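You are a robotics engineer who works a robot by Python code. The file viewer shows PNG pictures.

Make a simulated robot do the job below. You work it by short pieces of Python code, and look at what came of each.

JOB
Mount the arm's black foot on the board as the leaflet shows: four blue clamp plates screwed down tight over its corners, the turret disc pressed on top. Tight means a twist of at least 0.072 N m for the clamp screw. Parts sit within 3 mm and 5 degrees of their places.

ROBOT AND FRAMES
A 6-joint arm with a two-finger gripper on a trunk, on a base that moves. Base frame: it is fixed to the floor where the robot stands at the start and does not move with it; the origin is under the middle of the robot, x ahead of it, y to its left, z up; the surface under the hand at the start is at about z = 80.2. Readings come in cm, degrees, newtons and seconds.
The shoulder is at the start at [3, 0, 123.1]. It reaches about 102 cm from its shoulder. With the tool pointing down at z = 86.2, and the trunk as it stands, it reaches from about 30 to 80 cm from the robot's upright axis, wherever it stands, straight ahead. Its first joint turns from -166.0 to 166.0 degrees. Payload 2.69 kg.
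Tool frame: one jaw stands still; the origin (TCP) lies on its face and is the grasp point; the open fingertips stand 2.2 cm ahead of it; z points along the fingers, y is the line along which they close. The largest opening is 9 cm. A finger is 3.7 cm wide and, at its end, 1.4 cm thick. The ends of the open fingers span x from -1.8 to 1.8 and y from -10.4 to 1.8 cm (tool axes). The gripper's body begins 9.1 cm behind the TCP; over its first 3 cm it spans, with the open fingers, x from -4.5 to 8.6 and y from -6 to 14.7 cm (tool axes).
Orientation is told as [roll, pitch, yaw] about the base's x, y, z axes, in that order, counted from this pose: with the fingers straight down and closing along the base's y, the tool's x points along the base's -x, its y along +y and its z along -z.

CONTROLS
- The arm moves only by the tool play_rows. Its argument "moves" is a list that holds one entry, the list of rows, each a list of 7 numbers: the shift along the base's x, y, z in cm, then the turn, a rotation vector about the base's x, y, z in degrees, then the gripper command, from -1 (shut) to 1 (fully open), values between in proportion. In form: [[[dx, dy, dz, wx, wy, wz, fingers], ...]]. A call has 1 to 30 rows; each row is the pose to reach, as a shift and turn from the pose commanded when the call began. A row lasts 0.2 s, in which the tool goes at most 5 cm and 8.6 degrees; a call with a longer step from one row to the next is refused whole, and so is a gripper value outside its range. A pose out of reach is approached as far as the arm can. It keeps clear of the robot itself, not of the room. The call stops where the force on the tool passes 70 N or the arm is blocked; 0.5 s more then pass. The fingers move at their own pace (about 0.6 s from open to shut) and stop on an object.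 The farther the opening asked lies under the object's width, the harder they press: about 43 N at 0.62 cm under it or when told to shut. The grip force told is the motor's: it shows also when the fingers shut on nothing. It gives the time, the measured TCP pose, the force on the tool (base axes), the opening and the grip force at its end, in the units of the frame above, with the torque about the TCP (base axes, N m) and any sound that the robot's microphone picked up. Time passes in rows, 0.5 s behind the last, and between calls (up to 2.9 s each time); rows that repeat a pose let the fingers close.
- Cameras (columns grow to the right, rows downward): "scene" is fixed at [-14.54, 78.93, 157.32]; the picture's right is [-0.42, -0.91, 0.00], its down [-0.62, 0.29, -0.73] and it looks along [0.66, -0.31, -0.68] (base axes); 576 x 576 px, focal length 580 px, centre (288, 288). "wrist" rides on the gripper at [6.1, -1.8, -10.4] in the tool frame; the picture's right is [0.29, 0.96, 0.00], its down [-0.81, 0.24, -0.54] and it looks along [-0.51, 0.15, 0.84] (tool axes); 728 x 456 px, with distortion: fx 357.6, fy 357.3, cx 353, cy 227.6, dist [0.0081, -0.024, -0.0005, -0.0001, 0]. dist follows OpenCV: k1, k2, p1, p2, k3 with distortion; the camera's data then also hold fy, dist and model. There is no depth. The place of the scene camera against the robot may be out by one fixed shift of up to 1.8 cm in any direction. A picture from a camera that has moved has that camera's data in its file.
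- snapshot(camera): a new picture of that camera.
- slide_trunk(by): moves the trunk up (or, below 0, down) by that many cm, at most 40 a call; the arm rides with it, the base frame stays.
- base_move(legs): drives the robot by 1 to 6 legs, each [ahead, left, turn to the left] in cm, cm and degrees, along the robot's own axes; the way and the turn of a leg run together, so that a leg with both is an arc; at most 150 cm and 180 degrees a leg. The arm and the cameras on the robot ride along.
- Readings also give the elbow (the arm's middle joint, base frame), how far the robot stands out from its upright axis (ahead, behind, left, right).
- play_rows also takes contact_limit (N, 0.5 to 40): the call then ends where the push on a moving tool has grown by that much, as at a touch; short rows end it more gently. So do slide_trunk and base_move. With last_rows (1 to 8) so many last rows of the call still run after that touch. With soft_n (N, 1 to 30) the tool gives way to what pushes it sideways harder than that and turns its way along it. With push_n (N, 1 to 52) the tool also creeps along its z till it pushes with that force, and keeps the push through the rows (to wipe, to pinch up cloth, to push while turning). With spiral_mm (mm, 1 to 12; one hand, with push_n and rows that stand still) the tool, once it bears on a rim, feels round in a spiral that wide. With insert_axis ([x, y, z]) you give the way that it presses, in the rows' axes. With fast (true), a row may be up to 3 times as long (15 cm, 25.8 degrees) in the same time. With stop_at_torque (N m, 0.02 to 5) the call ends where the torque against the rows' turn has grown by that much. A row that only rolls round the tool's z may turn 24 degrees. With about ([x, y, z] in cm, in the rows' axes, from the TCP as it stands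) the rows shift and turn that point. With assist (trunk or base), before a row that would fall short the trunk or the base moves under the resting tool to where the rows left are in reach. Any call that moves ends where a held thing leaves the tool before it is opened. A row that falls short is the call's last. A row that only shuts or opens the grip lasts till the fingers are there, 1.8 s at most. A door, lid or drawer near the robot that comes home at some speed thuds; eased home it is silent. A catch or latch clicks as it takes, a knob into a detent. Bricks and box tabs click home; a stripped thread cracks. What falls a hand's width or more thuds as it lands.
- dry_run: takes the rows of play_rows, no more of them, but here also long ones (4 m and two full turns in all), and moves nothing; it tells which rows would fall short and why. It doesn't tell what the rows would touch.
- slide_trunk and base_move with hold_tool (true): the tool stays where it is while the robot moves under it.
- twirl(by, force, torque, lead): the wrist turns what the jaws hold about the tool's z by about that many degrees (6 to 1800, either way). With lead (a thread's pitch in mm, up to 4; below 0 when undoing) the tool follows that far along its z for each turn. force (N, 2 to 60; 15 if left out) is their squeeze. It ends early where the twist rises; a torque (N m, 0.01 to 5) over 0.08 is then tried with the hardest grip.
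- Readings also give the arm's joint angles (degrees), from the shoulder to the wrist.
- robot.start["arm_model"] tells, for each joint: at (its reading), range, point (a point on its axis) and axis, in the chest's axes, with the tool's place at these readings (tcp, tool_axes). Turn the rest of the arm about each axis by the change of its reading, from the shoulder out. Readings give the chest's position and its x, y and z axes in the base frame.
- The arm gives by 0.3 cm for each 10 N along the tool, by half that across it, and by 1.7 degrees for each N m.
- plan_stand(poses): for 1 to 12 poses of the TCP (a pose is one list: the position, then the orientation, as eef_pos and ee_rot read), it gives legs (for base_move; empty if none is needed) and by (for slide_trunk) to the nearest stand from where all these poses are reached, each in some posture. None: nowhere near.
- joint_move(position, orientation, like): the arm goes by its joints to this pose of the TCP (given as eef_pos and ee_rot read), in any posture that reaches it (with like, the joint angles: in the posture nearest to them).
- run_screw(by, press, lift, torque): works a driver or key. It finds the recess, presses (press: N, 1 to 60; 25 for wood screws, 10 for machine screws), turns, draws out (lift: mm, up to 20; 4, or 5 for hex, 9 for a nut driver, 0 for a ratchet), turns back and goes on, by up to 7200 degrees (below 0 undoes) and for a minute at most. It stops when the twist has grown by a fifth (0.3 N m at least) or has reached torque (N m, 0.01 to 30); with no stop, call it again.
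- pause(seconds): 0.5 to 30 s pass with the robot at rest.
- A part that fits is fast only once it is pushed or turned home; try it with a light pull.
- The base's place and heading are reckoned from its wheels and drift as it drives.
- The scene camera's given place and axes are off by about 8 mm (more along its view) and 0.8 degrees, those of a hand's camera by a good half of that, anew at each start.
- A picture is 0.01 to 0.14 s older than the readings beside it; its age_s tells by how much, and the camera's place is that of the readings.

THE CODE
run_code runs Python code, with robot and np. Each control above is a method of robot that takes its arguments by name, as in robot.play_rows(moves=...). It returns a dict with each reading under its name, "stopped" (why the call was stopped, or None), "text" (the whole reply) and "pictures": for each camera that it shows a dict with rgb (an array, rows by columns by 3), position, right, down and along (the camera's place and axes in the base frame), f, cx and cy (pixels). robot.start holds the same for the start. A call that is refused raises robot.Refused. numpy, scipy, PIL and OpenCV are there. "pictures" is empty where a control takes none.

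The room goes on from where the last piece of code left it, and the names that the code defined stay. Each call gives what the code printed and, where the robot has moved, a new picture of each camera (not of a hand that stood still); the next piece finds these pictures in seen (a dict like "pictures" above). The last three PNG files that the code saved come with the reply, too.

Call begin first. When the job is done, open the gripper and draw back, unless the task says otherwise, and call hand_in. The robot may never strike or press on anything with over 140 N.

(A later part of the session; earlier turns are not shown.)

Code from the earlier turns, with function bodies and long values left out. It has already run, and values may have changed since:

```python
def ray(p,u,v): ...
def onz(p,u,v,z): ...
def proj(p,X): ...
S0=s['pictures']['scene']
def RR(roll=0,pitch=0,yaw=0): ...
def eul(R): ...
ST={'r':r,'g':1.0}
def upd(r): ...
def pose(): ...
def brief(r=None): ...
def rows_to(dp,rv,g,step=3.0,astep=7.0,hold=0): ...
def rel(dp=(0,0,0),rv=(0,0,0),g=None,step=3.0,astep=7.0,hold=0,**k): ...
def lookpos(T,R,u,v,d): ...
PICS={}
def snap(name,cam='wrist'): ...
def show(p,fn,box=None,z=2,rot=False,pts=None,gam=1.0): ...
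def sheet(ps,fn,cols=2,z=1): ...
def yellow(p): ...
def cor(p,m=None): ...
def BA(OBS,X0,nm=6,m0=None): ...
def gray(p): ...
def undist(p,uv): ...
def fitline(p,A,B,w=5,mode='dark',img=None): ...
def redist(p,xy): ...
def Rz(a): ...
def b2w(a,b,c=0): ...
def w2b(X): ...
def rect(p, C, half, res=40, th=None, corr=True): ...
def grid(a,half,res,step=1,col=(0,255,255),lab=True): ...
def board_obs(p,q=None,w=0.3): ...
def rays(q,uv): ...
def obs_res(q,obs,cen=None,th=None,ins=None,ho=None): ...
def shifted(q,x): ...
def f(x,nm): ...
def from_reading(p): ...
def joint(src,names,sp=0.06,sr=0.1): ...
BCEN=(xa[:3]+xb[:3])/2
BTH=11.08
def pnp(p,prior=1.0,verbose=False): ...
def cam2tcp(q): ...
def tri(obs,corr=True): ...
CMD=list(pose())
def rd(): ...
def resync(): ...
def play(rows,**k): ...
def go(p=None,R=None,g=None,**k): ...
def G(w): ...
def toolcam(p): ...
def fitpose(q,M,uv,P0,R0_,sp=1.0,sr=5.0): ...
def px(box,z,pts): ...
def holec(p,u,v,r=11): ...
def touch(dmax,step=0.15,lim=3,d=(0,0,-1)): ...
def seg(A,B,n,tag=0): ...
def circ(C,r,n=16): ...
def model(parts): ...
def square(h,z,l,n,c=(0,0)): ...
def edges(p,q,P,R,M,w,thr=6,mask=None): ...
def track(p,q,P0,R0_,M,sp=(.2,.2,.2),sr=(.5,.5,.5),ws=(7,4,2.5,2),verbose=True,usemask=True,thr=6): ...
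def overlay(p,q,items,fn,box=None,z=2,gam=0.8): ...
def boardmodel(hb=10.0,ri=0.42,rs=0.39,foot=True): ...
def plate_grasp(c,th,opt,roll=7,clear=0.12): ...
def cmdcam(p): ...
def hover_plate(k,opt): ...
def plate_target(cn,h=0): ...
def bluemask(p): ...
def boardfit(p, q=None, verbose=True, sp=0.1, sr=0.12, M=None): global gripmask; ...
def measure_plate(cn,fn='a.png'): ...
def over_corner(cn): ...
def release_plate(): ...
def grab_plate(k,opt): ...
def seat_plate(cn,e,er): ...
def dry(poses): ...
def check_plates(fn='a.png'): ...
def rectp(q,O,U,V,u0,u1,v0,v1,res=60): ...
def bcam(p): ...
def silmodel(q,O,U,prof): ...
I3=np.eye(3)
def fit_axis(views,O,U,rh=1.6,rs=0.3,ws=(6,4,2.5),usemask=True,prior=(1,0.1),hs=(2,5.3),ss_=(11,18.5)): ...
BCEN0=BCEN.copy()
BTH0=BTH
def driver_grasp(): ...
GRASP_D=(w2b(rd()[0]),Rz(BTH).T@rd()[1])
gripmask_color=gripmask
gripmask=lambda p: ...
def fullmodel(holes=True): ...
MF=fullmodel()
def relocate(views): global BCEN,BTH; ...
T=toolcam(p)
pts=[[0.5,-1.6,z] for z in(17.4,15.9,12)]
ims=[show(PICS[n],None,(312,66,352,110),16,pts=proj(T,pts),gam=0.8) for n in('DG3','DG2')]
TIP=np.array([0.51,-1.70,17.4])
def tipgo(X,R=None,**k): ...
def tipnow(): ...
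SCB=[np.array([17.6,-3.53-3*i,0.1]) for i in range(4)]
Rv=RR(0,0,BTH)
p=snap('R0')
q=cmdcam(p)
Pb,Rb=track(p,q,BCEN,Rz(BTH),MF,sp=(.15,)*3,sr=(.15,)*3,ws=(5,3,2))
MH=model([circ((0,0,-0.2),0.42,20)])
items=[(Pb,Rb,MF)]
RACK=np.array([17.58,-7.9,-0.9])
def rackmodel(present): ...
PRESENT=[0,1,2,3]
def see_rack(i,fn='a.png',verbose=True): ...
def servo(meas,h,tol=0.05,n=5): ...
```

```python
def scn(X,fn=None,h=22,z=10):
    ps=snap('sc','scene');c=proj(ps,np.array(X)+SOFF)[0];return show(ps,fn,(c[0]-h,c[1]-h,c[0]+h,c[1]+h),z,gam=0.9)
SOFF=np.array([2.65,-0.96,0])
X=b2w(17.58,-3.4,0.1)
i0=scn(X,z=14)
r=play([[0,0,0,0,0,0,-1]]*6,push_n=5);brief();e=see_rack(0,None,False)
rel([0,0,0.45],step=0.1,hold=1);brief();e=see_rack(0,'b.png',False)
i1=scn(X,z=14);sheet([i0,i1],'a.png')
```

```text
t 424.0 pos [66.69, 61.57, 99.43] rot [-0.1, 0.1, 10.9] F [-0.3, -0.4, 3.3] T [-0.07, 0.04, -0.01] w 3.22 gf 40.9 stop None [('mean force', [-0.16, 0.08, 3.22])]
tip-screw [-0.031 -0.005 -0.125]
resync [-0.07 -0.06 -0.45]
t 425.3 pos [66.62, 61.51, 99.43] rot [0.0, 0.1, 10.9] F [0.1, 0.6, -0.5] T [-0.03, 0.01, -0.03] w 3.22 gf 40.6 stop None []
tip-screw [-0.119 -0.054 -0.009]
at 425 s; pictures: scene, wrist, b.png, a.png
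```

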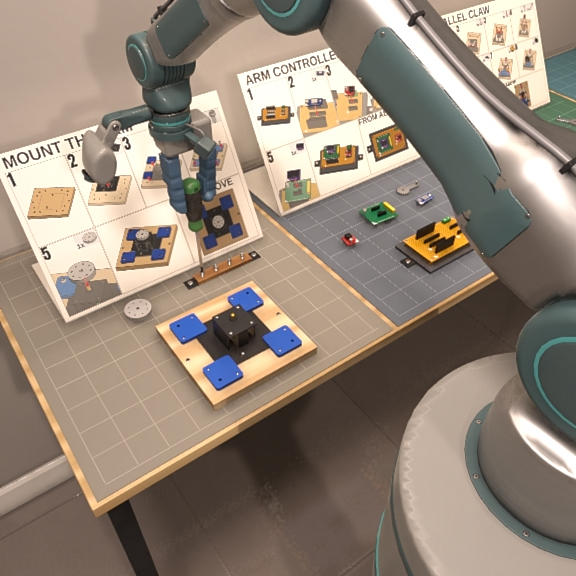

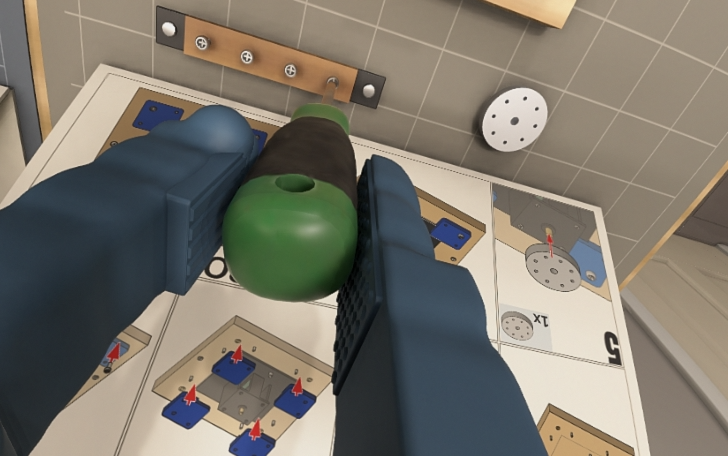

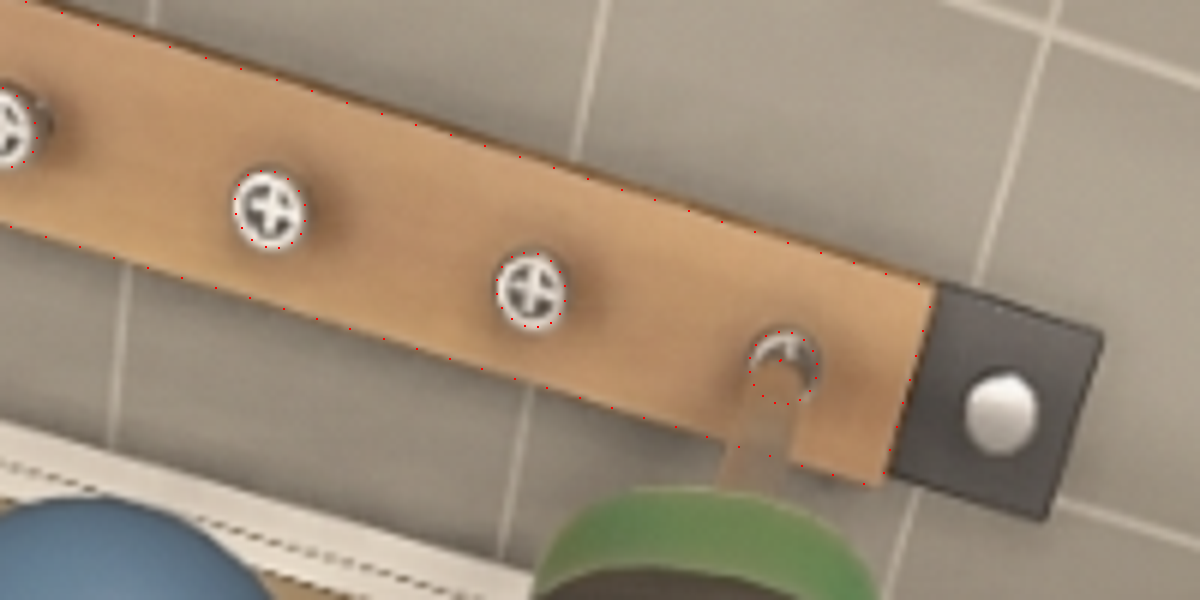

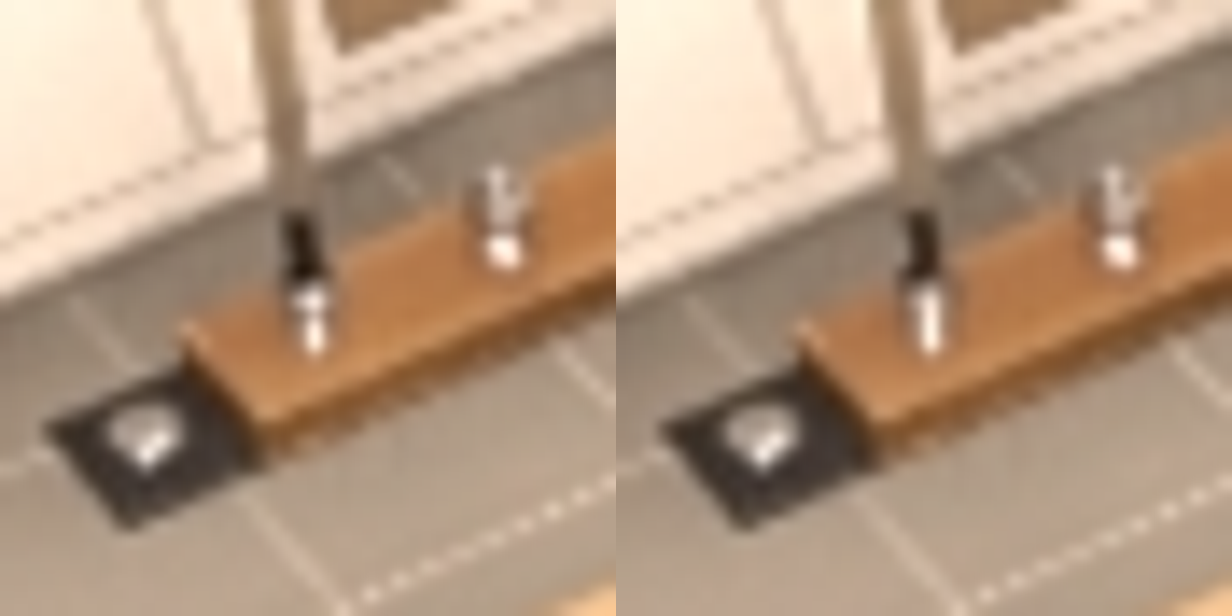

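```python
rel(Rz(BTH)@np.array([0.08,0.04,0.5]),step=0.08,hold=1);brief();e=see_rack(0,'b.png',False)
i1=scn(X,z=14);sheet([i0,i1],'a.png')
```

```text
t 427.2 pos [66.76, 61.71, 100.15] rot [0.0, 0.1, 10.9] F [1.4, -0.8, -0.4] T [0.0, 0.02, 0.01] w 3.22 gf 40.3 stop None []
tip-screw [-0.005  0.096  0.556]
at 427 s; pictures: scene, wrist, b.png, a.png
```

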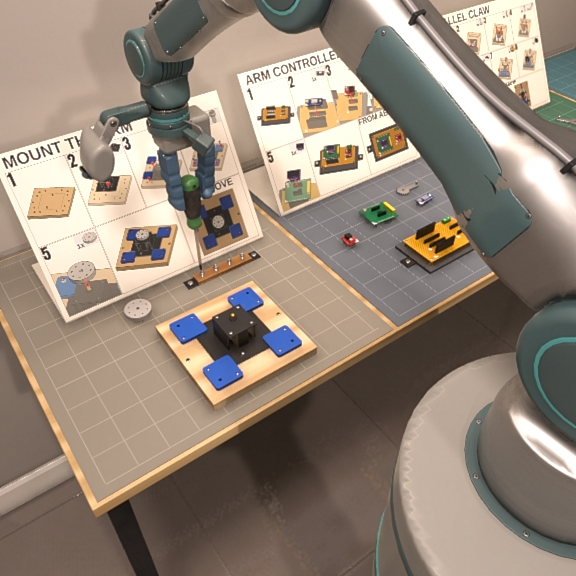

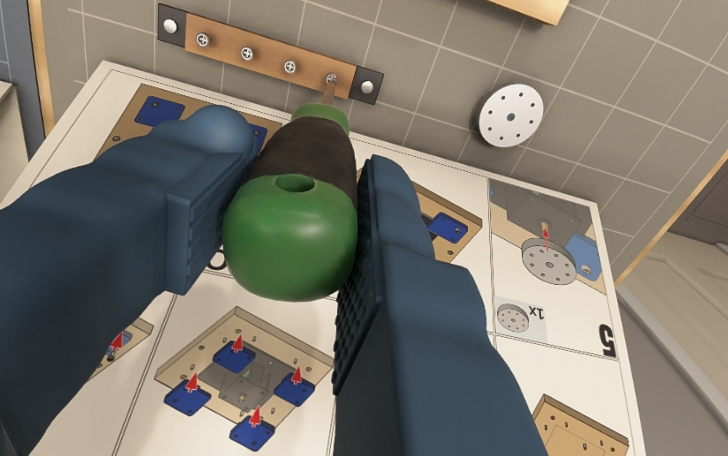

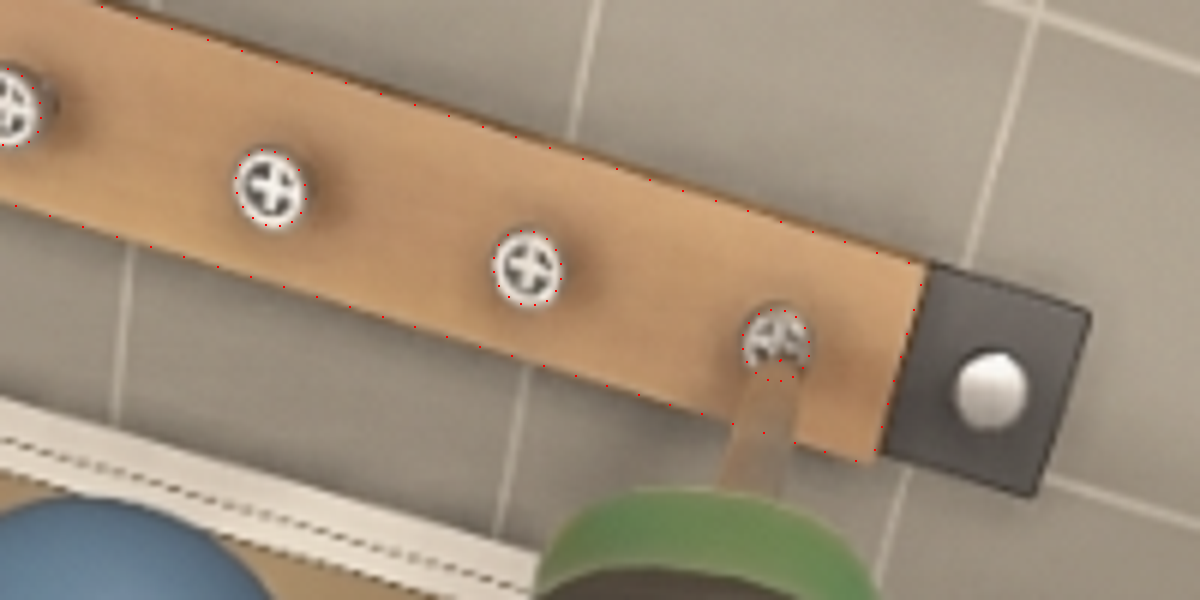

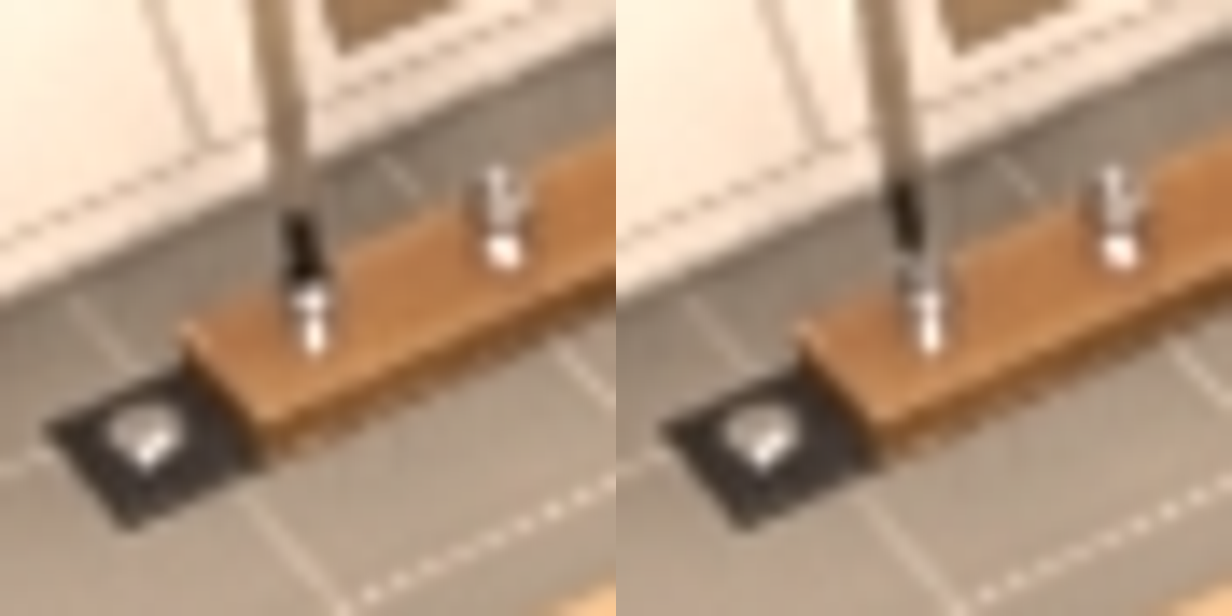

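```python
def withold(fn):
    global BCEN,BTH,gripmask
    a,b,g=BCEN,BTH,gripmask;BCEN,BTH,gripmask=BCEN0,BTH0,gripmask_color
    try:return fn()
    finally:BCEN,BTH,gripmask=a,b,g
def chk():
    ims=[]
    for n in['S1','S0','D3','S2']:
        p=PICS[n];q=cor(p);M=rackmodel([])
        Pk,Rk=track(p,q,b2w(*RACK),Rz(BTH),M,sp=(.2,.2,.1),sr=(.15,.15,.3),ws=(5,3,2))
        C=Pk+Rk@np.array([0,1.5,0]);U=Rk[:,2];V=np.cross(U,C-q['position']);V/=np.linalg.norm(V)
        print(n,np.degrees(np.arccos(abs((C-q['position'])@U)/np.linalg.norm(C-q['position']))))
        ims.append(rectp(q,C,U,V,-0.6,2.2,-.8,.8,220))
    p=PICS['m'];q=bcam(p);C=b2w(*(RACK+[0,-1.5,0]));U=np.array([0,0,1.]);V=np.cross(U,C-q['position']);V/=np.linalg.norm(V)
    print('m',np.degrees(np.arccos(abs((C-q['position'])@U)/np.linalg.norm(C-q['position']))))
    ims.append(rectp(q,C,U,V,-0.6,2.2,-.8,.8,220))
    sheet(ims,'c.png')
withold(chk)
e=servo(lambda:see_rack(0,None,False),0.35,tol=0.04)
r=touch(1.0,step=0.08,lim=2.5);e=see_rack(0,None,False)
def twist(deg,push,n=None):
    n=n or int(np.ceil(abs(deg)/5));ab=CMD[1]@np.array([TIP[0],TIP[1],0])
    rows=[[0,0,0,0,0,0,-1]]*3+[[0,0,0,0,0,deg*i/n,-1] for i in range(1,n+1)]+[[0,0,0,0,0,deg,-1]]*2
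    return play(rows,push_n=push,about=[float(x) for x in ab])
for dg in(-30,60,-30):
    twist(dg,6);brief();e=see_rack(0,'b.png',False)
```

```text
track n 76 med 0.06 d [-0.023 -0.116  0.019  0.011 -0.007 -0.095] sig [0.016 0.01  0.022 0.132 0.134 0.108]
S1 38.482484986793274
track n 75 med 0.07 d [-0.016 -0.193  0.048 -0.046  0.034 -0.127] sig [0.005 0.008 0.018 0.139 0.145 0.056]
S0 18.081488686583313
track n 76 med 0.04 d [-0.22  -0.266 -0.039  0.009 -0.01  -0.081] sig [0.019 0.009 0.028 0.142 0.14  0.115]
D3 32.85899860670685
track n 58 med 0.04 d [ 0.014 -0.117  0.042  0.007 -0.011 -0.135] sig [0.019 0.026 0.046 0.145 0.148 0.088]
S2 24.62857067829918
m 64.21923554659153
tip-screw [-0.005  0.096  0.555]
tip-screw [-0.001 -0.04   0.36 ]
tip-screw [ 0.011 -0.038  0.377]
STOP stopped in row 10: the force on the tool changed by as much as was asked; the commanded pose now lies on the row's line, as far along as the tool got
tip-screw [-0.022 -0.011 -0.17 ]
t 433.1 pos [67.82, 61.23, 99.27] rot [-0.1, 0.4, -19.0] F [-0.1, -0.4, 4.4] T [-0.08, 0.09, 0.0] w 3.22 gf 41.2 stop None [('mean force', [0.09, 0.16, 5.48])]
tip-screw [ 0.014 -0.009 -0.263]
t 436.8 pos [65.86, 61.42, 99.36] rot [-0.2, 0.2, 41.0] F [-0.3, -0.2, 5.2] T [-0.08, 0.02, -0.03] w 3.22 gf 40.9 stop None [('mean force', [-0.13, -0.13, 5.92])]
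tip-screw [ 0.102 -0.091 -0.198]
t 439.2 pos [66.81, 61.52, 99.29] rot [-0.3, 0.2, 11.0] F [0.2, 0.3, 5.0] T [-0.04, -0.03, 0.02] w 3.22 gf 41.1 stop None [('mean force', [-0.22, 0.59, 6.29])]
tip-screw [ 0.062 -0.101 -0.184]
at 439 s; pictures: scene, wrist, c.png, b.png
```

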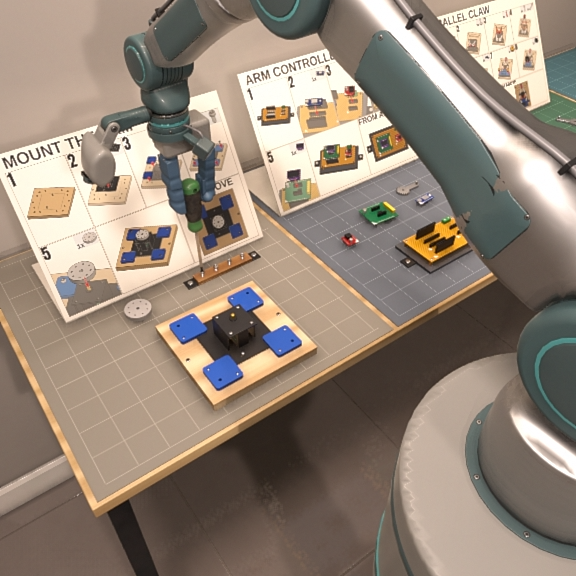

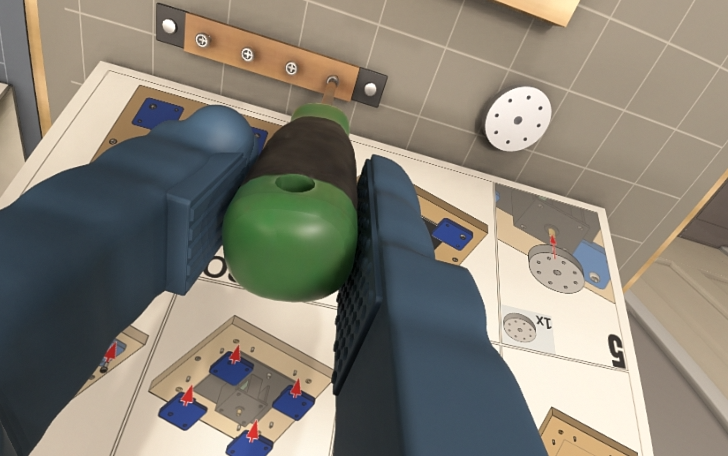

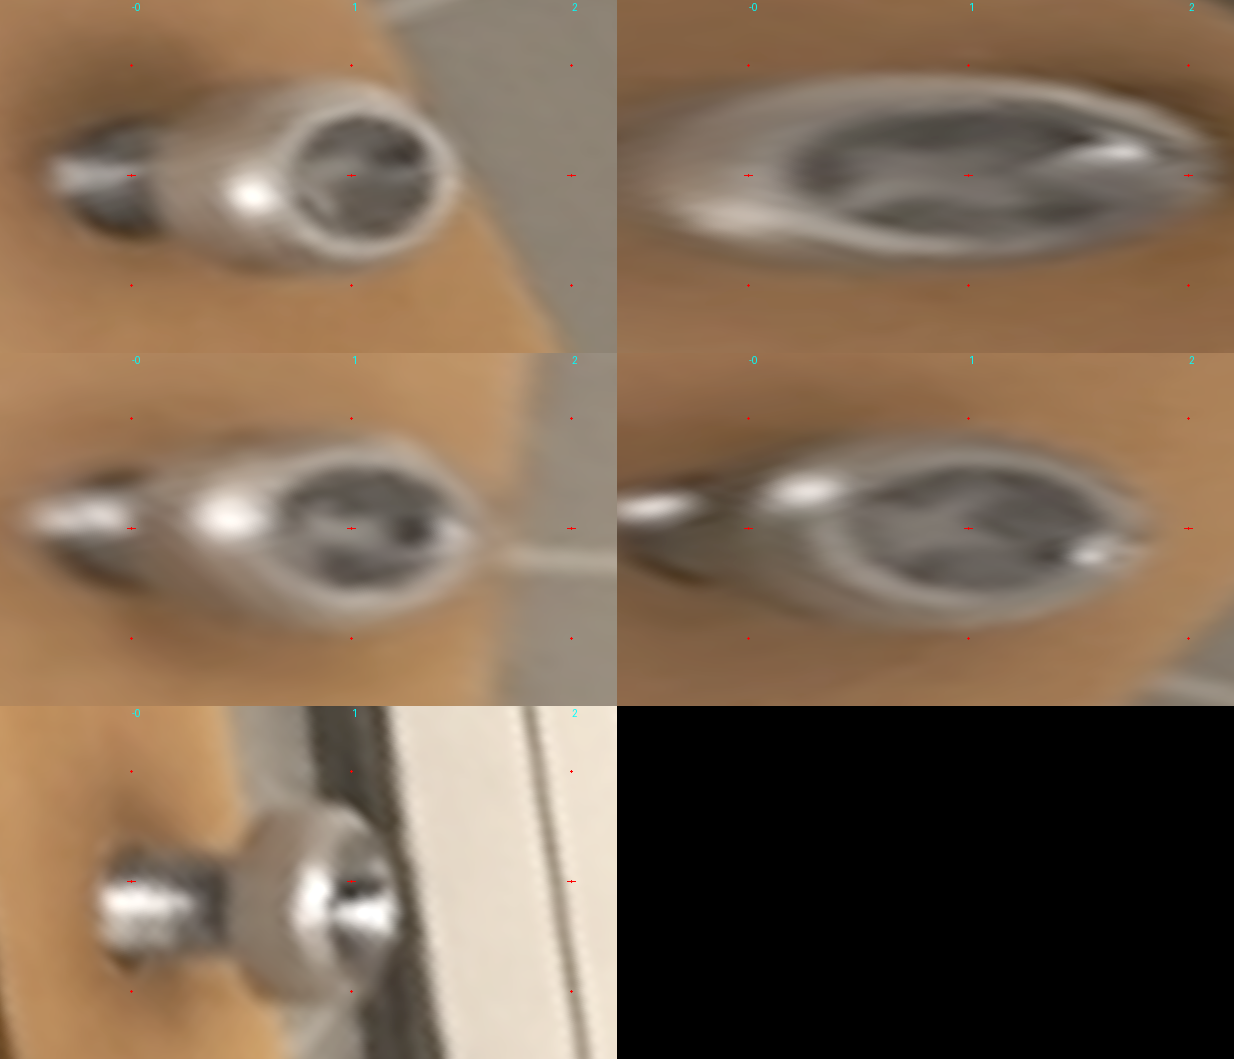

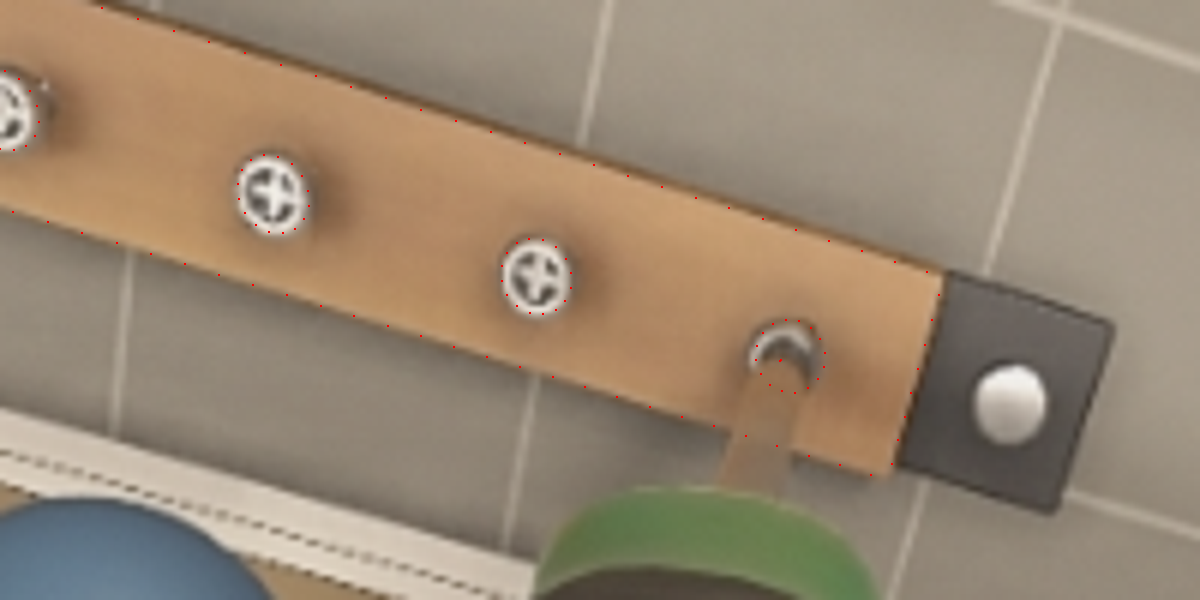

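```python
i0=scn(X,z=14)
rel(Rz(BTH)@np.array([-0.04,0.07,0.5]),step=0.07,hold=1);brief();e=see_rack(0,None,False)
rel([0,0,0.55],step=0.07,hold=1);brief();e=see_rack(0,'b.png',False)
i1=scn(X,z=14);sheet([i0,i1],'a.png')
```

```text
t 441.1 pos [66.62, 61.64, 99.47] rot [-0.2, 0.2, 11.0] F [0.4, 0.7, -1.0] T [0.04, -0.04, -0.02] w 3.22 gf 41.0 stop None []
tip-screw [-0.064  0.05   0.047]
t 443.1 pos [66.58, 61.64, 100.09] rot [-0.2, 0.2, 11.0] F [0.1, -0.8, -0.6] T [0.03, 0.01, -0.01] w 3.22 gf 41.4 stop None []
tip-screw [-0.04   0.035  0.641]
at 443 s; pictures: scene, wrist, b.png, a.png
```

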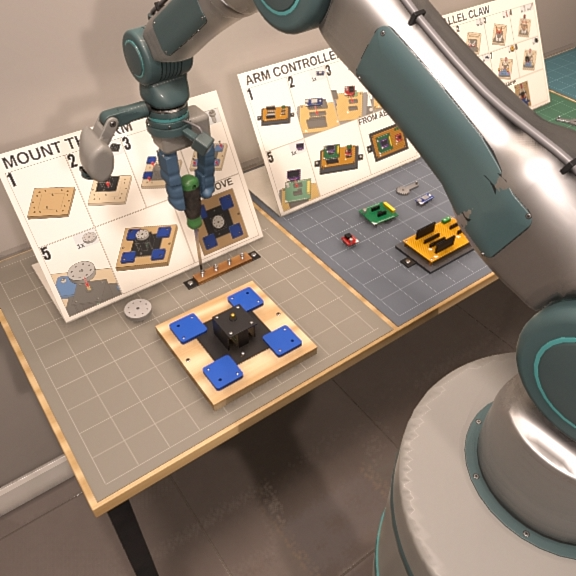

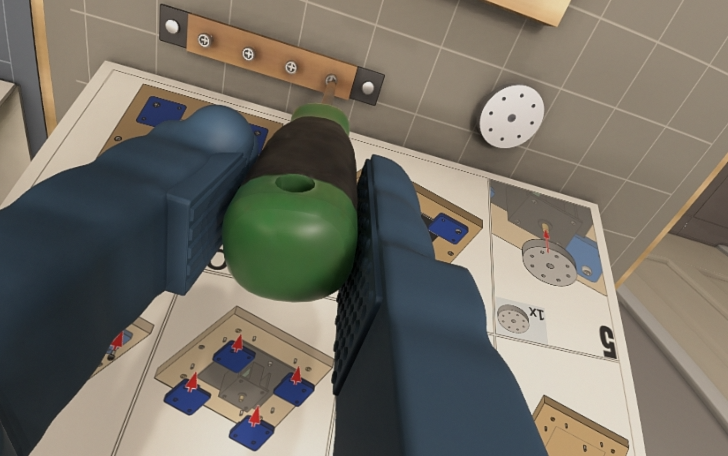

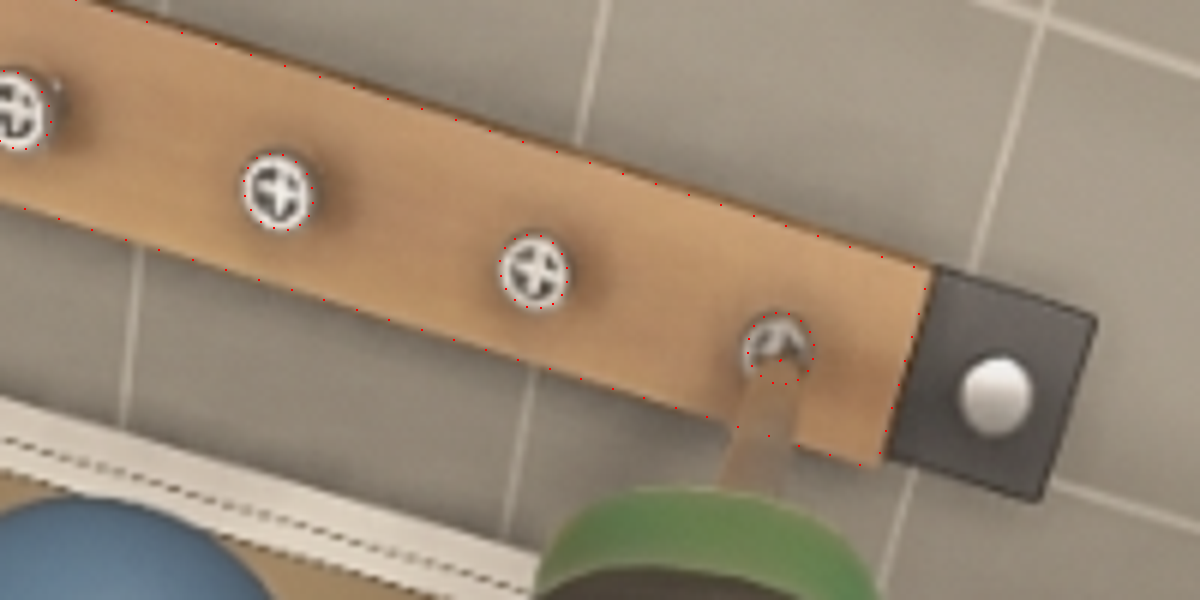

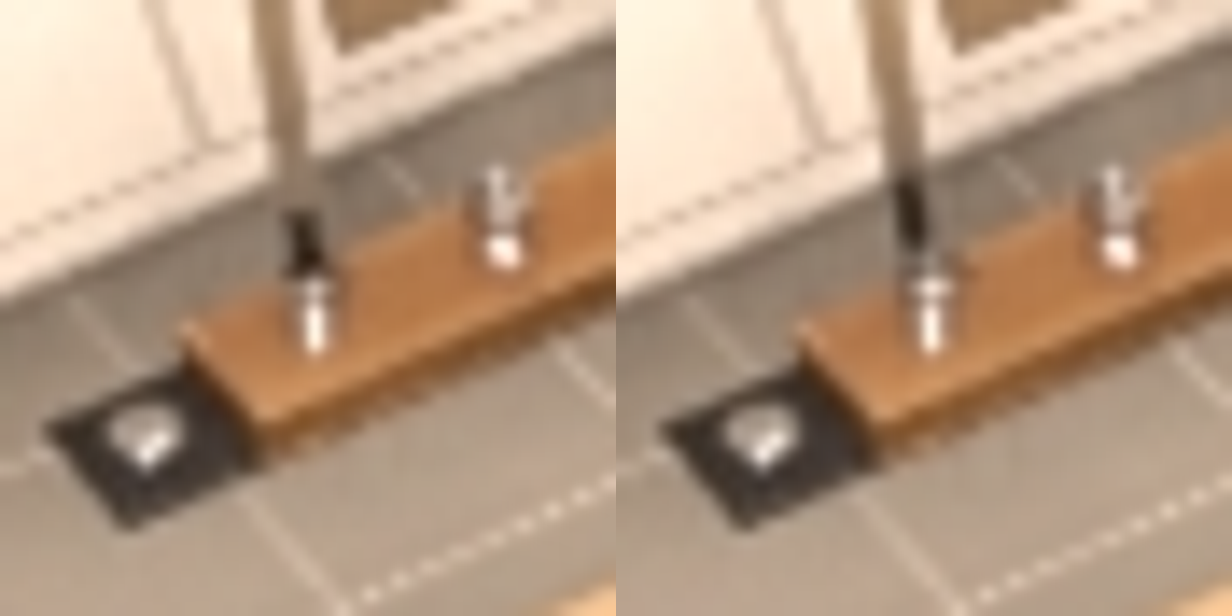

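```python
rel([0,0,8],step=2)
go([57,52,112],RR(0,0,11))
r=upd(robot.base_move(legs=[[-22,0,0]]));resync();brief();print(r['robot x, y, heading'])
relocate([([46,48,107],RR(0,-8,11)),([40,50,107],RR(0,-5,20)),([44,70,106],RR(0,-5,11))])
go([40,43,114],RR(0,-18,3.5),astep=5);print(ST['r']['joint angles'])
r=upd(robot.joint_move(position=[40,43,114],orientation=[0,-62,3.5],like=[7.5,26,0,129,0,-38,0]));resync();brief();print(r['joint angles'])
Pg=b2w(*GRASP_D[0]);Rg=Rz(BTH)@GRASP_D[1];Ud=Rg[:,2]
dry([(Pg-2.5*Ud+[0,0,26],Rg),(Pg-2.5*Ud+[0,0,14],Rg),(Pg+[0,0,2],Rg),(Pg,Rg)])
```

```text
t 447.7 pos [35.41, 48.26, 111.88] rot [0.3, -0.4, 11.2] F [0.5, 0.4, 0.1] T [0.01, 0.0, -0.02] w 3.22 gf 41.0 stop None []
[-24.81, 39.04, 10.8]
track n 323 med 0.17 d [-0.004  0.132 -0.038 -0.07  -0.035 -0.021] sig [0.007 0.008 0.02  0.083 0.072 0.037]
[48.587 59.933 81.861 11.072]
track n 179 med 0.08 d [-0.05   0.222 -0.005 -0.017 -0.003  0.098] sig [0.011 0.017 0.04  0.119 0.123 0.051]
[48.526 60.013 81.895 11.191]
track n 123 med 0.09 d [-0.039  0.178 -0.067  0.024 -0.027 -0.032] sig [0.011 0.009 0.032 0.12  0.12  0.05 ]
[48.544 59.972 81.832 11.062]
[48.552 59.972 81.863] 11.108403317342756
[8.0, 28.1, 0.0, 100.5, 0.5, 33.4, -1.2]
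t 457.1 pos [40.0, 42.95, 113.85] rot [-0.2, -61.7, 3.6] F [-0.2, 0.5, -0.1] T [0.02, 0.02, -0.01] w 3.22 gf 40.4 stop None []
[8.1, 26.2, 0.0, 129.2, -0.9, -37.2, 0.4]
every row is in reach
at 457 s; pictures: scene, wrist, a.png
```

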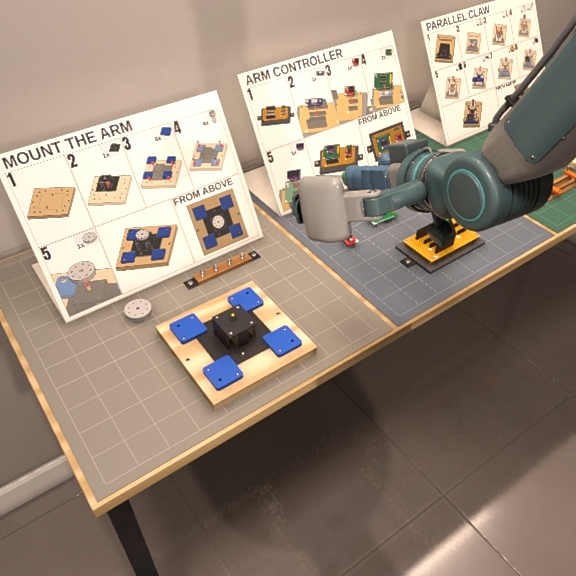

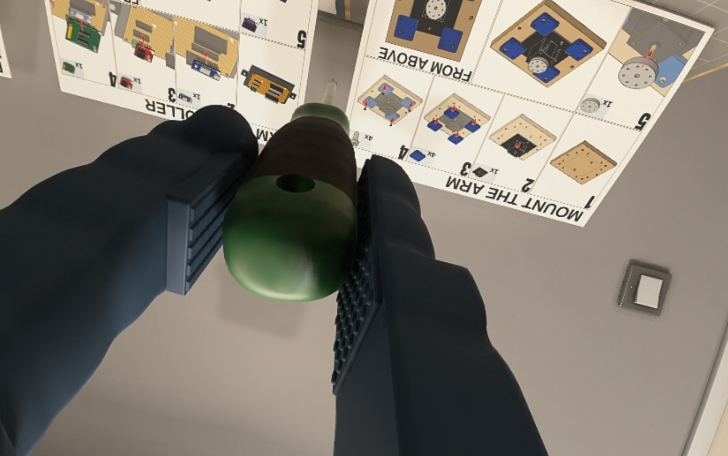

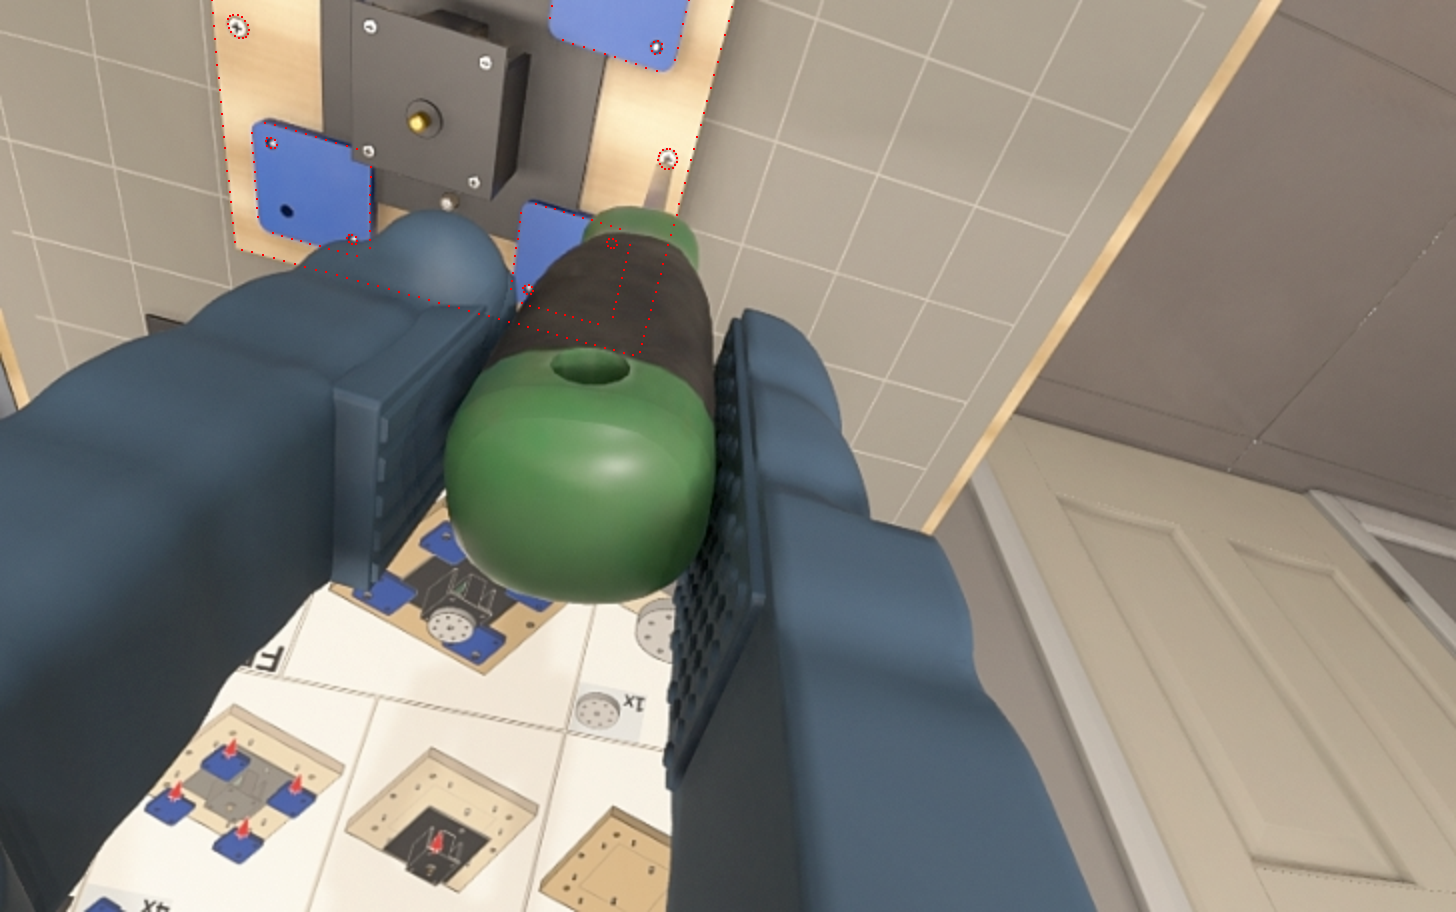

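```python
def lay_driver():
    Pg=b2w(*GRASP_D[0]);Rg=Rz(BTH)@GRASP_D[1];Ud=Rg[:,2]
    go(Pg-2.5*Ud+[0,0,26],Rg,astep=5);go(Pg-2.0*Ud+[0,0,12],Rg,step=2)
    r=go(Pg-0.3*Ud+[0,0,1.2],Rg,step=0.5,contact_limit=4,hold=1);brief()
    if r['stopped']:return False
    go(Pg+[0,0,0.7],Rg,step=0.3)
    r=rel([0,0,-1.2],step=0.1,contact_limit=2.5);brief()
    if rd()[0][2]>Pg[2]+0.35:return False
    rel(g=G(3.5),hold=3);rel(g=G(4.8),hold=2);brief()
    rel(Rg[:,1]*0.3+[0,0,0.25],step=0.2)
    r=rel(-7*Ud,step=0.5,contact_limit=4);brief()
    rel([0,0,16],step=2.5);return True
print(lay_driver())
ps=snap('sc','scene');sheet([show(S0,None,(260,260,380,360),5),show(ps,None,(260,260,380,360),5)],'a.png')
```

```text
t 466.2 pos [42.64, 44.06, 83.56] rot [-0.5, -87.0, 18.7] F [-0.4, 0.3, -1.0] T [0.02, 0.06, -0.02] w 3.22 gf 40.6 stop None []
STOP stopped in row 10: the force on the tool changed by as much as was asked; the commanded pose now lies on the row's line, as far along as the tool got
t 469.7 pos [42.8, 44.19, 82.27] rot [-0.6, -86.9, 18.8] F [0.9, -0.3, -0.6] T [-0.01, 0.07, 0.02] w 3.22 gf 40.5 stop stopped in row 10: the force on the tool changed by as much as was asked; the commanded pose now lies on the row's line, as far along as the tool got []
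t 471.6 pos [42.67, 44.12, 82.19] rot [1.4, -86.8, 16.8] F [-0.5, 0.9, -0.4] T [-0.01, -0.03, -0.01] w 4.8 gf 0.1 stop None [('mean force', [0.04, 0.01, 0.15])]
t 475.6 pos [36.03, 42.21, 82.88] rot [1.5, -86.8, 16.8] F [-0.2, 0.0, -0.4] T [0.03, -0.01, 0.02] w 4.8 gf 0.0 stop None []
True
at 477 s; pictures: scene, wrist, a.png
```

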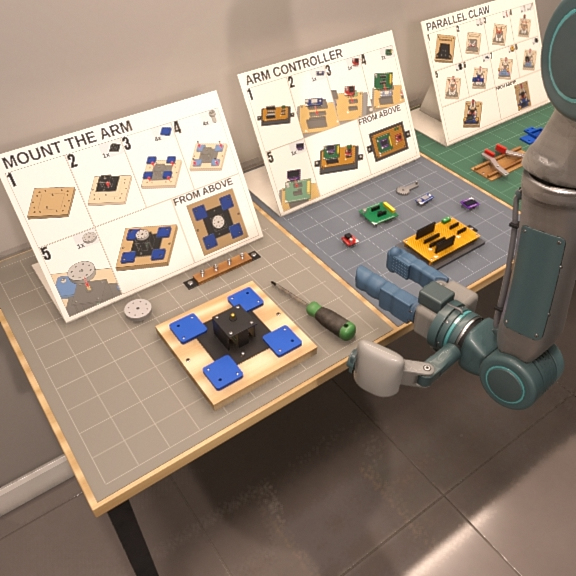

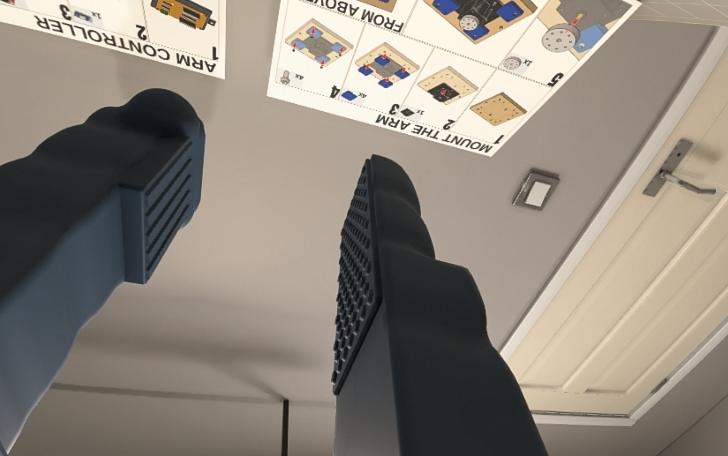

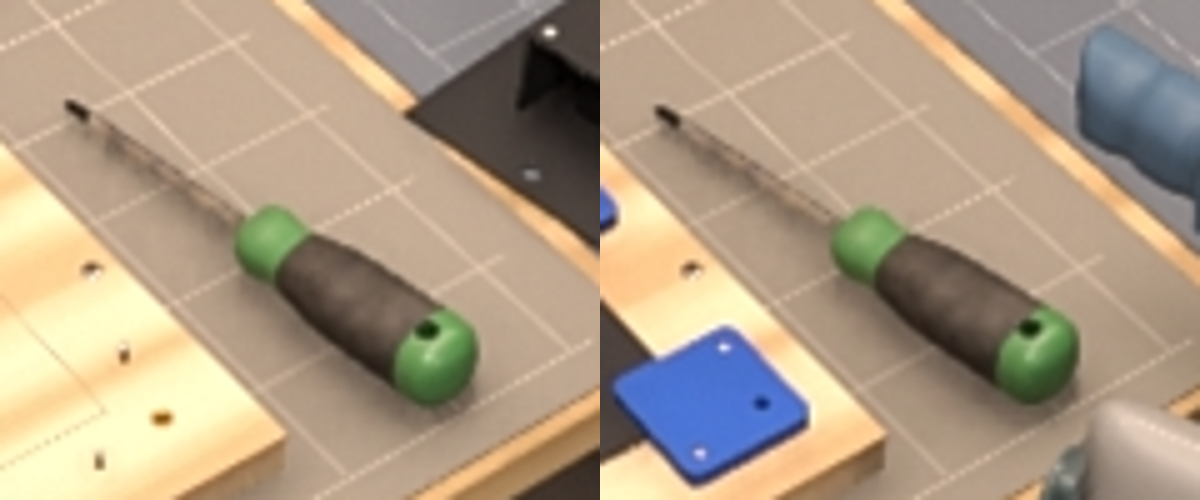

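```python
def to_upright(fwd=23):
    go([40,43,112],CMD[1],step=2.5)
    go([40,43,114],RR(0,-62,3.5),astep=5)
    r=upd(robot.joint_move(position=[40,43,114],orientation=[0,-18,3.5],like=[7,30,0,105,0,25,0]));resync()
    go([34,48,114],RR(0,0,11),astep=5)
    r=upd(robot.base_move(legs=[[fwd,0,0]]));resync();brief();print(r['robot x, y, heading'],r['joint angles'])
to_upright()
gripmask=gripmask_color;rel(g=1)
relocate([(lookpos(BCEN,R,200,190,27),R) for R in(RR(0,15,11),RR(0,10,50),RR(0,10,-30),RR(0,10,-79))])
```

```text
t 487.1 pos [57.2, 52.16, 114.08] rot [0.0, 0.1, 11.0] F [-0.1, -0.3, 0.1] T [0.0, 0.05, 0.01] w 4.8 gf 0.0 stop None []
[-1.81, 43.71, 10.8] [2.4, 29.5, 0.0, 95.8, 0.0, 54.6, -2.9]
track n 394 med 0.09 d [ 0.04   0.02   0.012  0.116 -0.026  0.053] sig [0.003 0.003 0.006 0.042 0.041 0.019]
[48.587 60.    81.875 11.161]
track n 321 med 0.10 d [ 0.046  0.035  0.022 -0.038  0.046  0.129] sig [0.004 0.003 0.007 0.049 0.048 0.025]
[48.59  60.016 81.884 11.238]
track n 333 med 0.11 d [ 0.051 -0.064  0.044 -0.039  0.014  0.135] sig [0.003 0.004 0.008 0.046 0.049 0.024]
[48.614 59.92  81.907 11.244]
track n 381 med 0.11 d [-0.103  0.019  0.012 -0.039 -0.033  0.124] sig [0.003 0.003 0.007 0.039 0.042 0.02 ]
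[48.447 59.971 81.875 11.232]
[48.56  59.977 81.885] 11.218616402356927
at 498 s; pictures: scene, wrist, a.png
```

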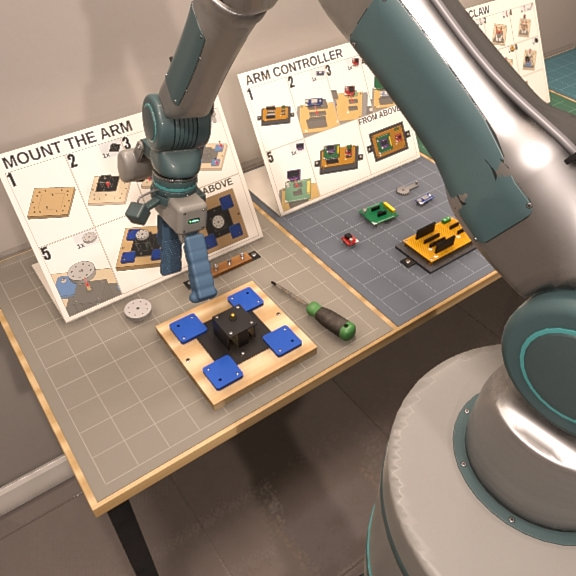

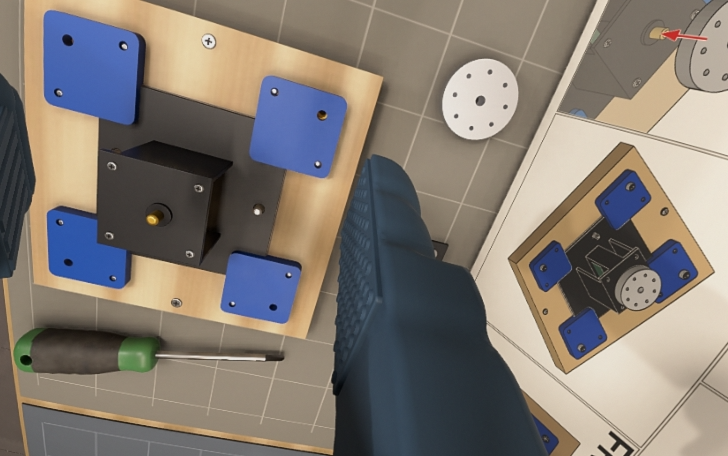

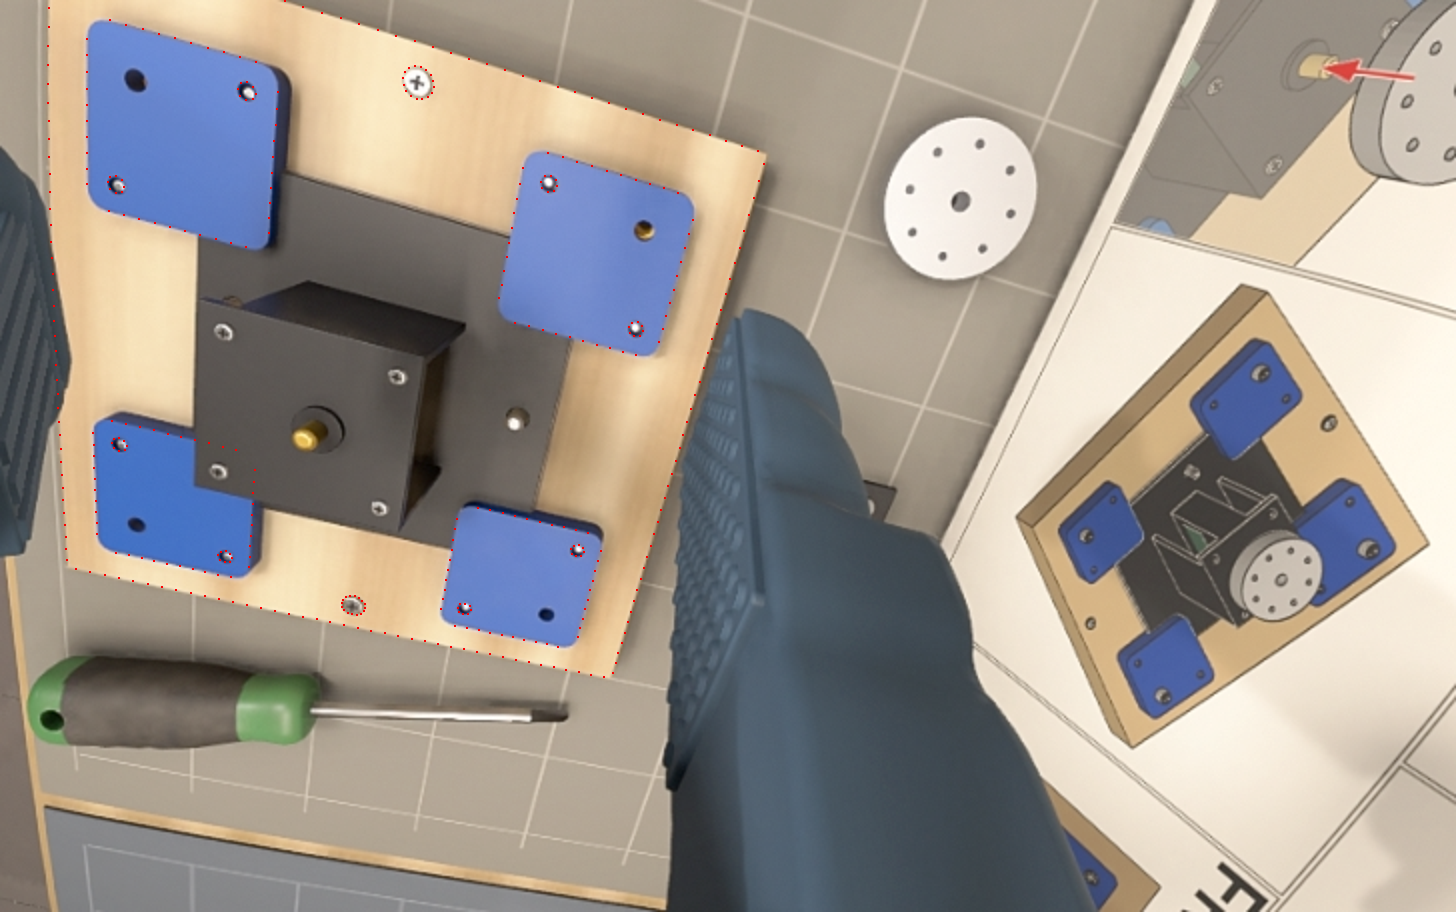

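```python
def w2b0(X):return Rz(BTH0).T@(np.array(X)-BCEN0)
A=w2b0(tri({'L2':(690.5,140),'L3':(563,122)})[0]);B=w2b0(tri({'L2':(698.5,349),'L3':(552.5,334)})[0]);print(A,B,'lean',np.degrees(np.arctan2(B[0]-A[0],B[2]-A[2])))
PHI=23.5;X0=0.3
Rs=RR(PHI,0,BTH-90)
HEADT=np.array([X0,0,1.09])+Rs.T@(Rz(BTH)@np.array([-0.45,0,0.02]))   # top centre of the head, tool frame
print(HEADT)
RACK=np.array([17.55,-8.0,-0.9])
def head_b(i):return RACK+[0,4.5-3*i,1.05]
Ps=b2w(*head_b(3))-Rs@HEADT;print(Ps)
cs=np.array([[x,y,z] for x in(-4.5,8.6) for y in(-7,14.7) for z in(-9.1,-16)])
L=np.array([w2b(Ps+Rs@c) for c in cs]);print(np.c_[L,A[0]+(L[:,2]-A[2])*(B[0]-A[0])/(B[2]-A[2])-L[:,0]])
dry([(Ps+[0,0,10],Rs),(Ps,Rs)])
```

```text
[21.107 22.134 -1.162] [27.969 21.173 10.776] lean 29.891652609402303
[ 0.3   -0.405  0.892]
[68.28  50.839 83.015]
[[  7.517 -17.3     6.684  18.099]
 [  4.766 -17.3    13.011  24.488]
 [ 27.418 -17.3    15.336   3.173]
 [ 24.666 -17.3    21.664   9.562]
 [  7.517  -4.2     6.684  18.099]
 [  4.766  -4.2    13.011  24.488]
 [ 27.418  -4.2    15.336   3.173]
 [ 24.666  -4.2    21.664   9.562]]
every row is in reach
at 498 s; pictures: scene, wrist
```

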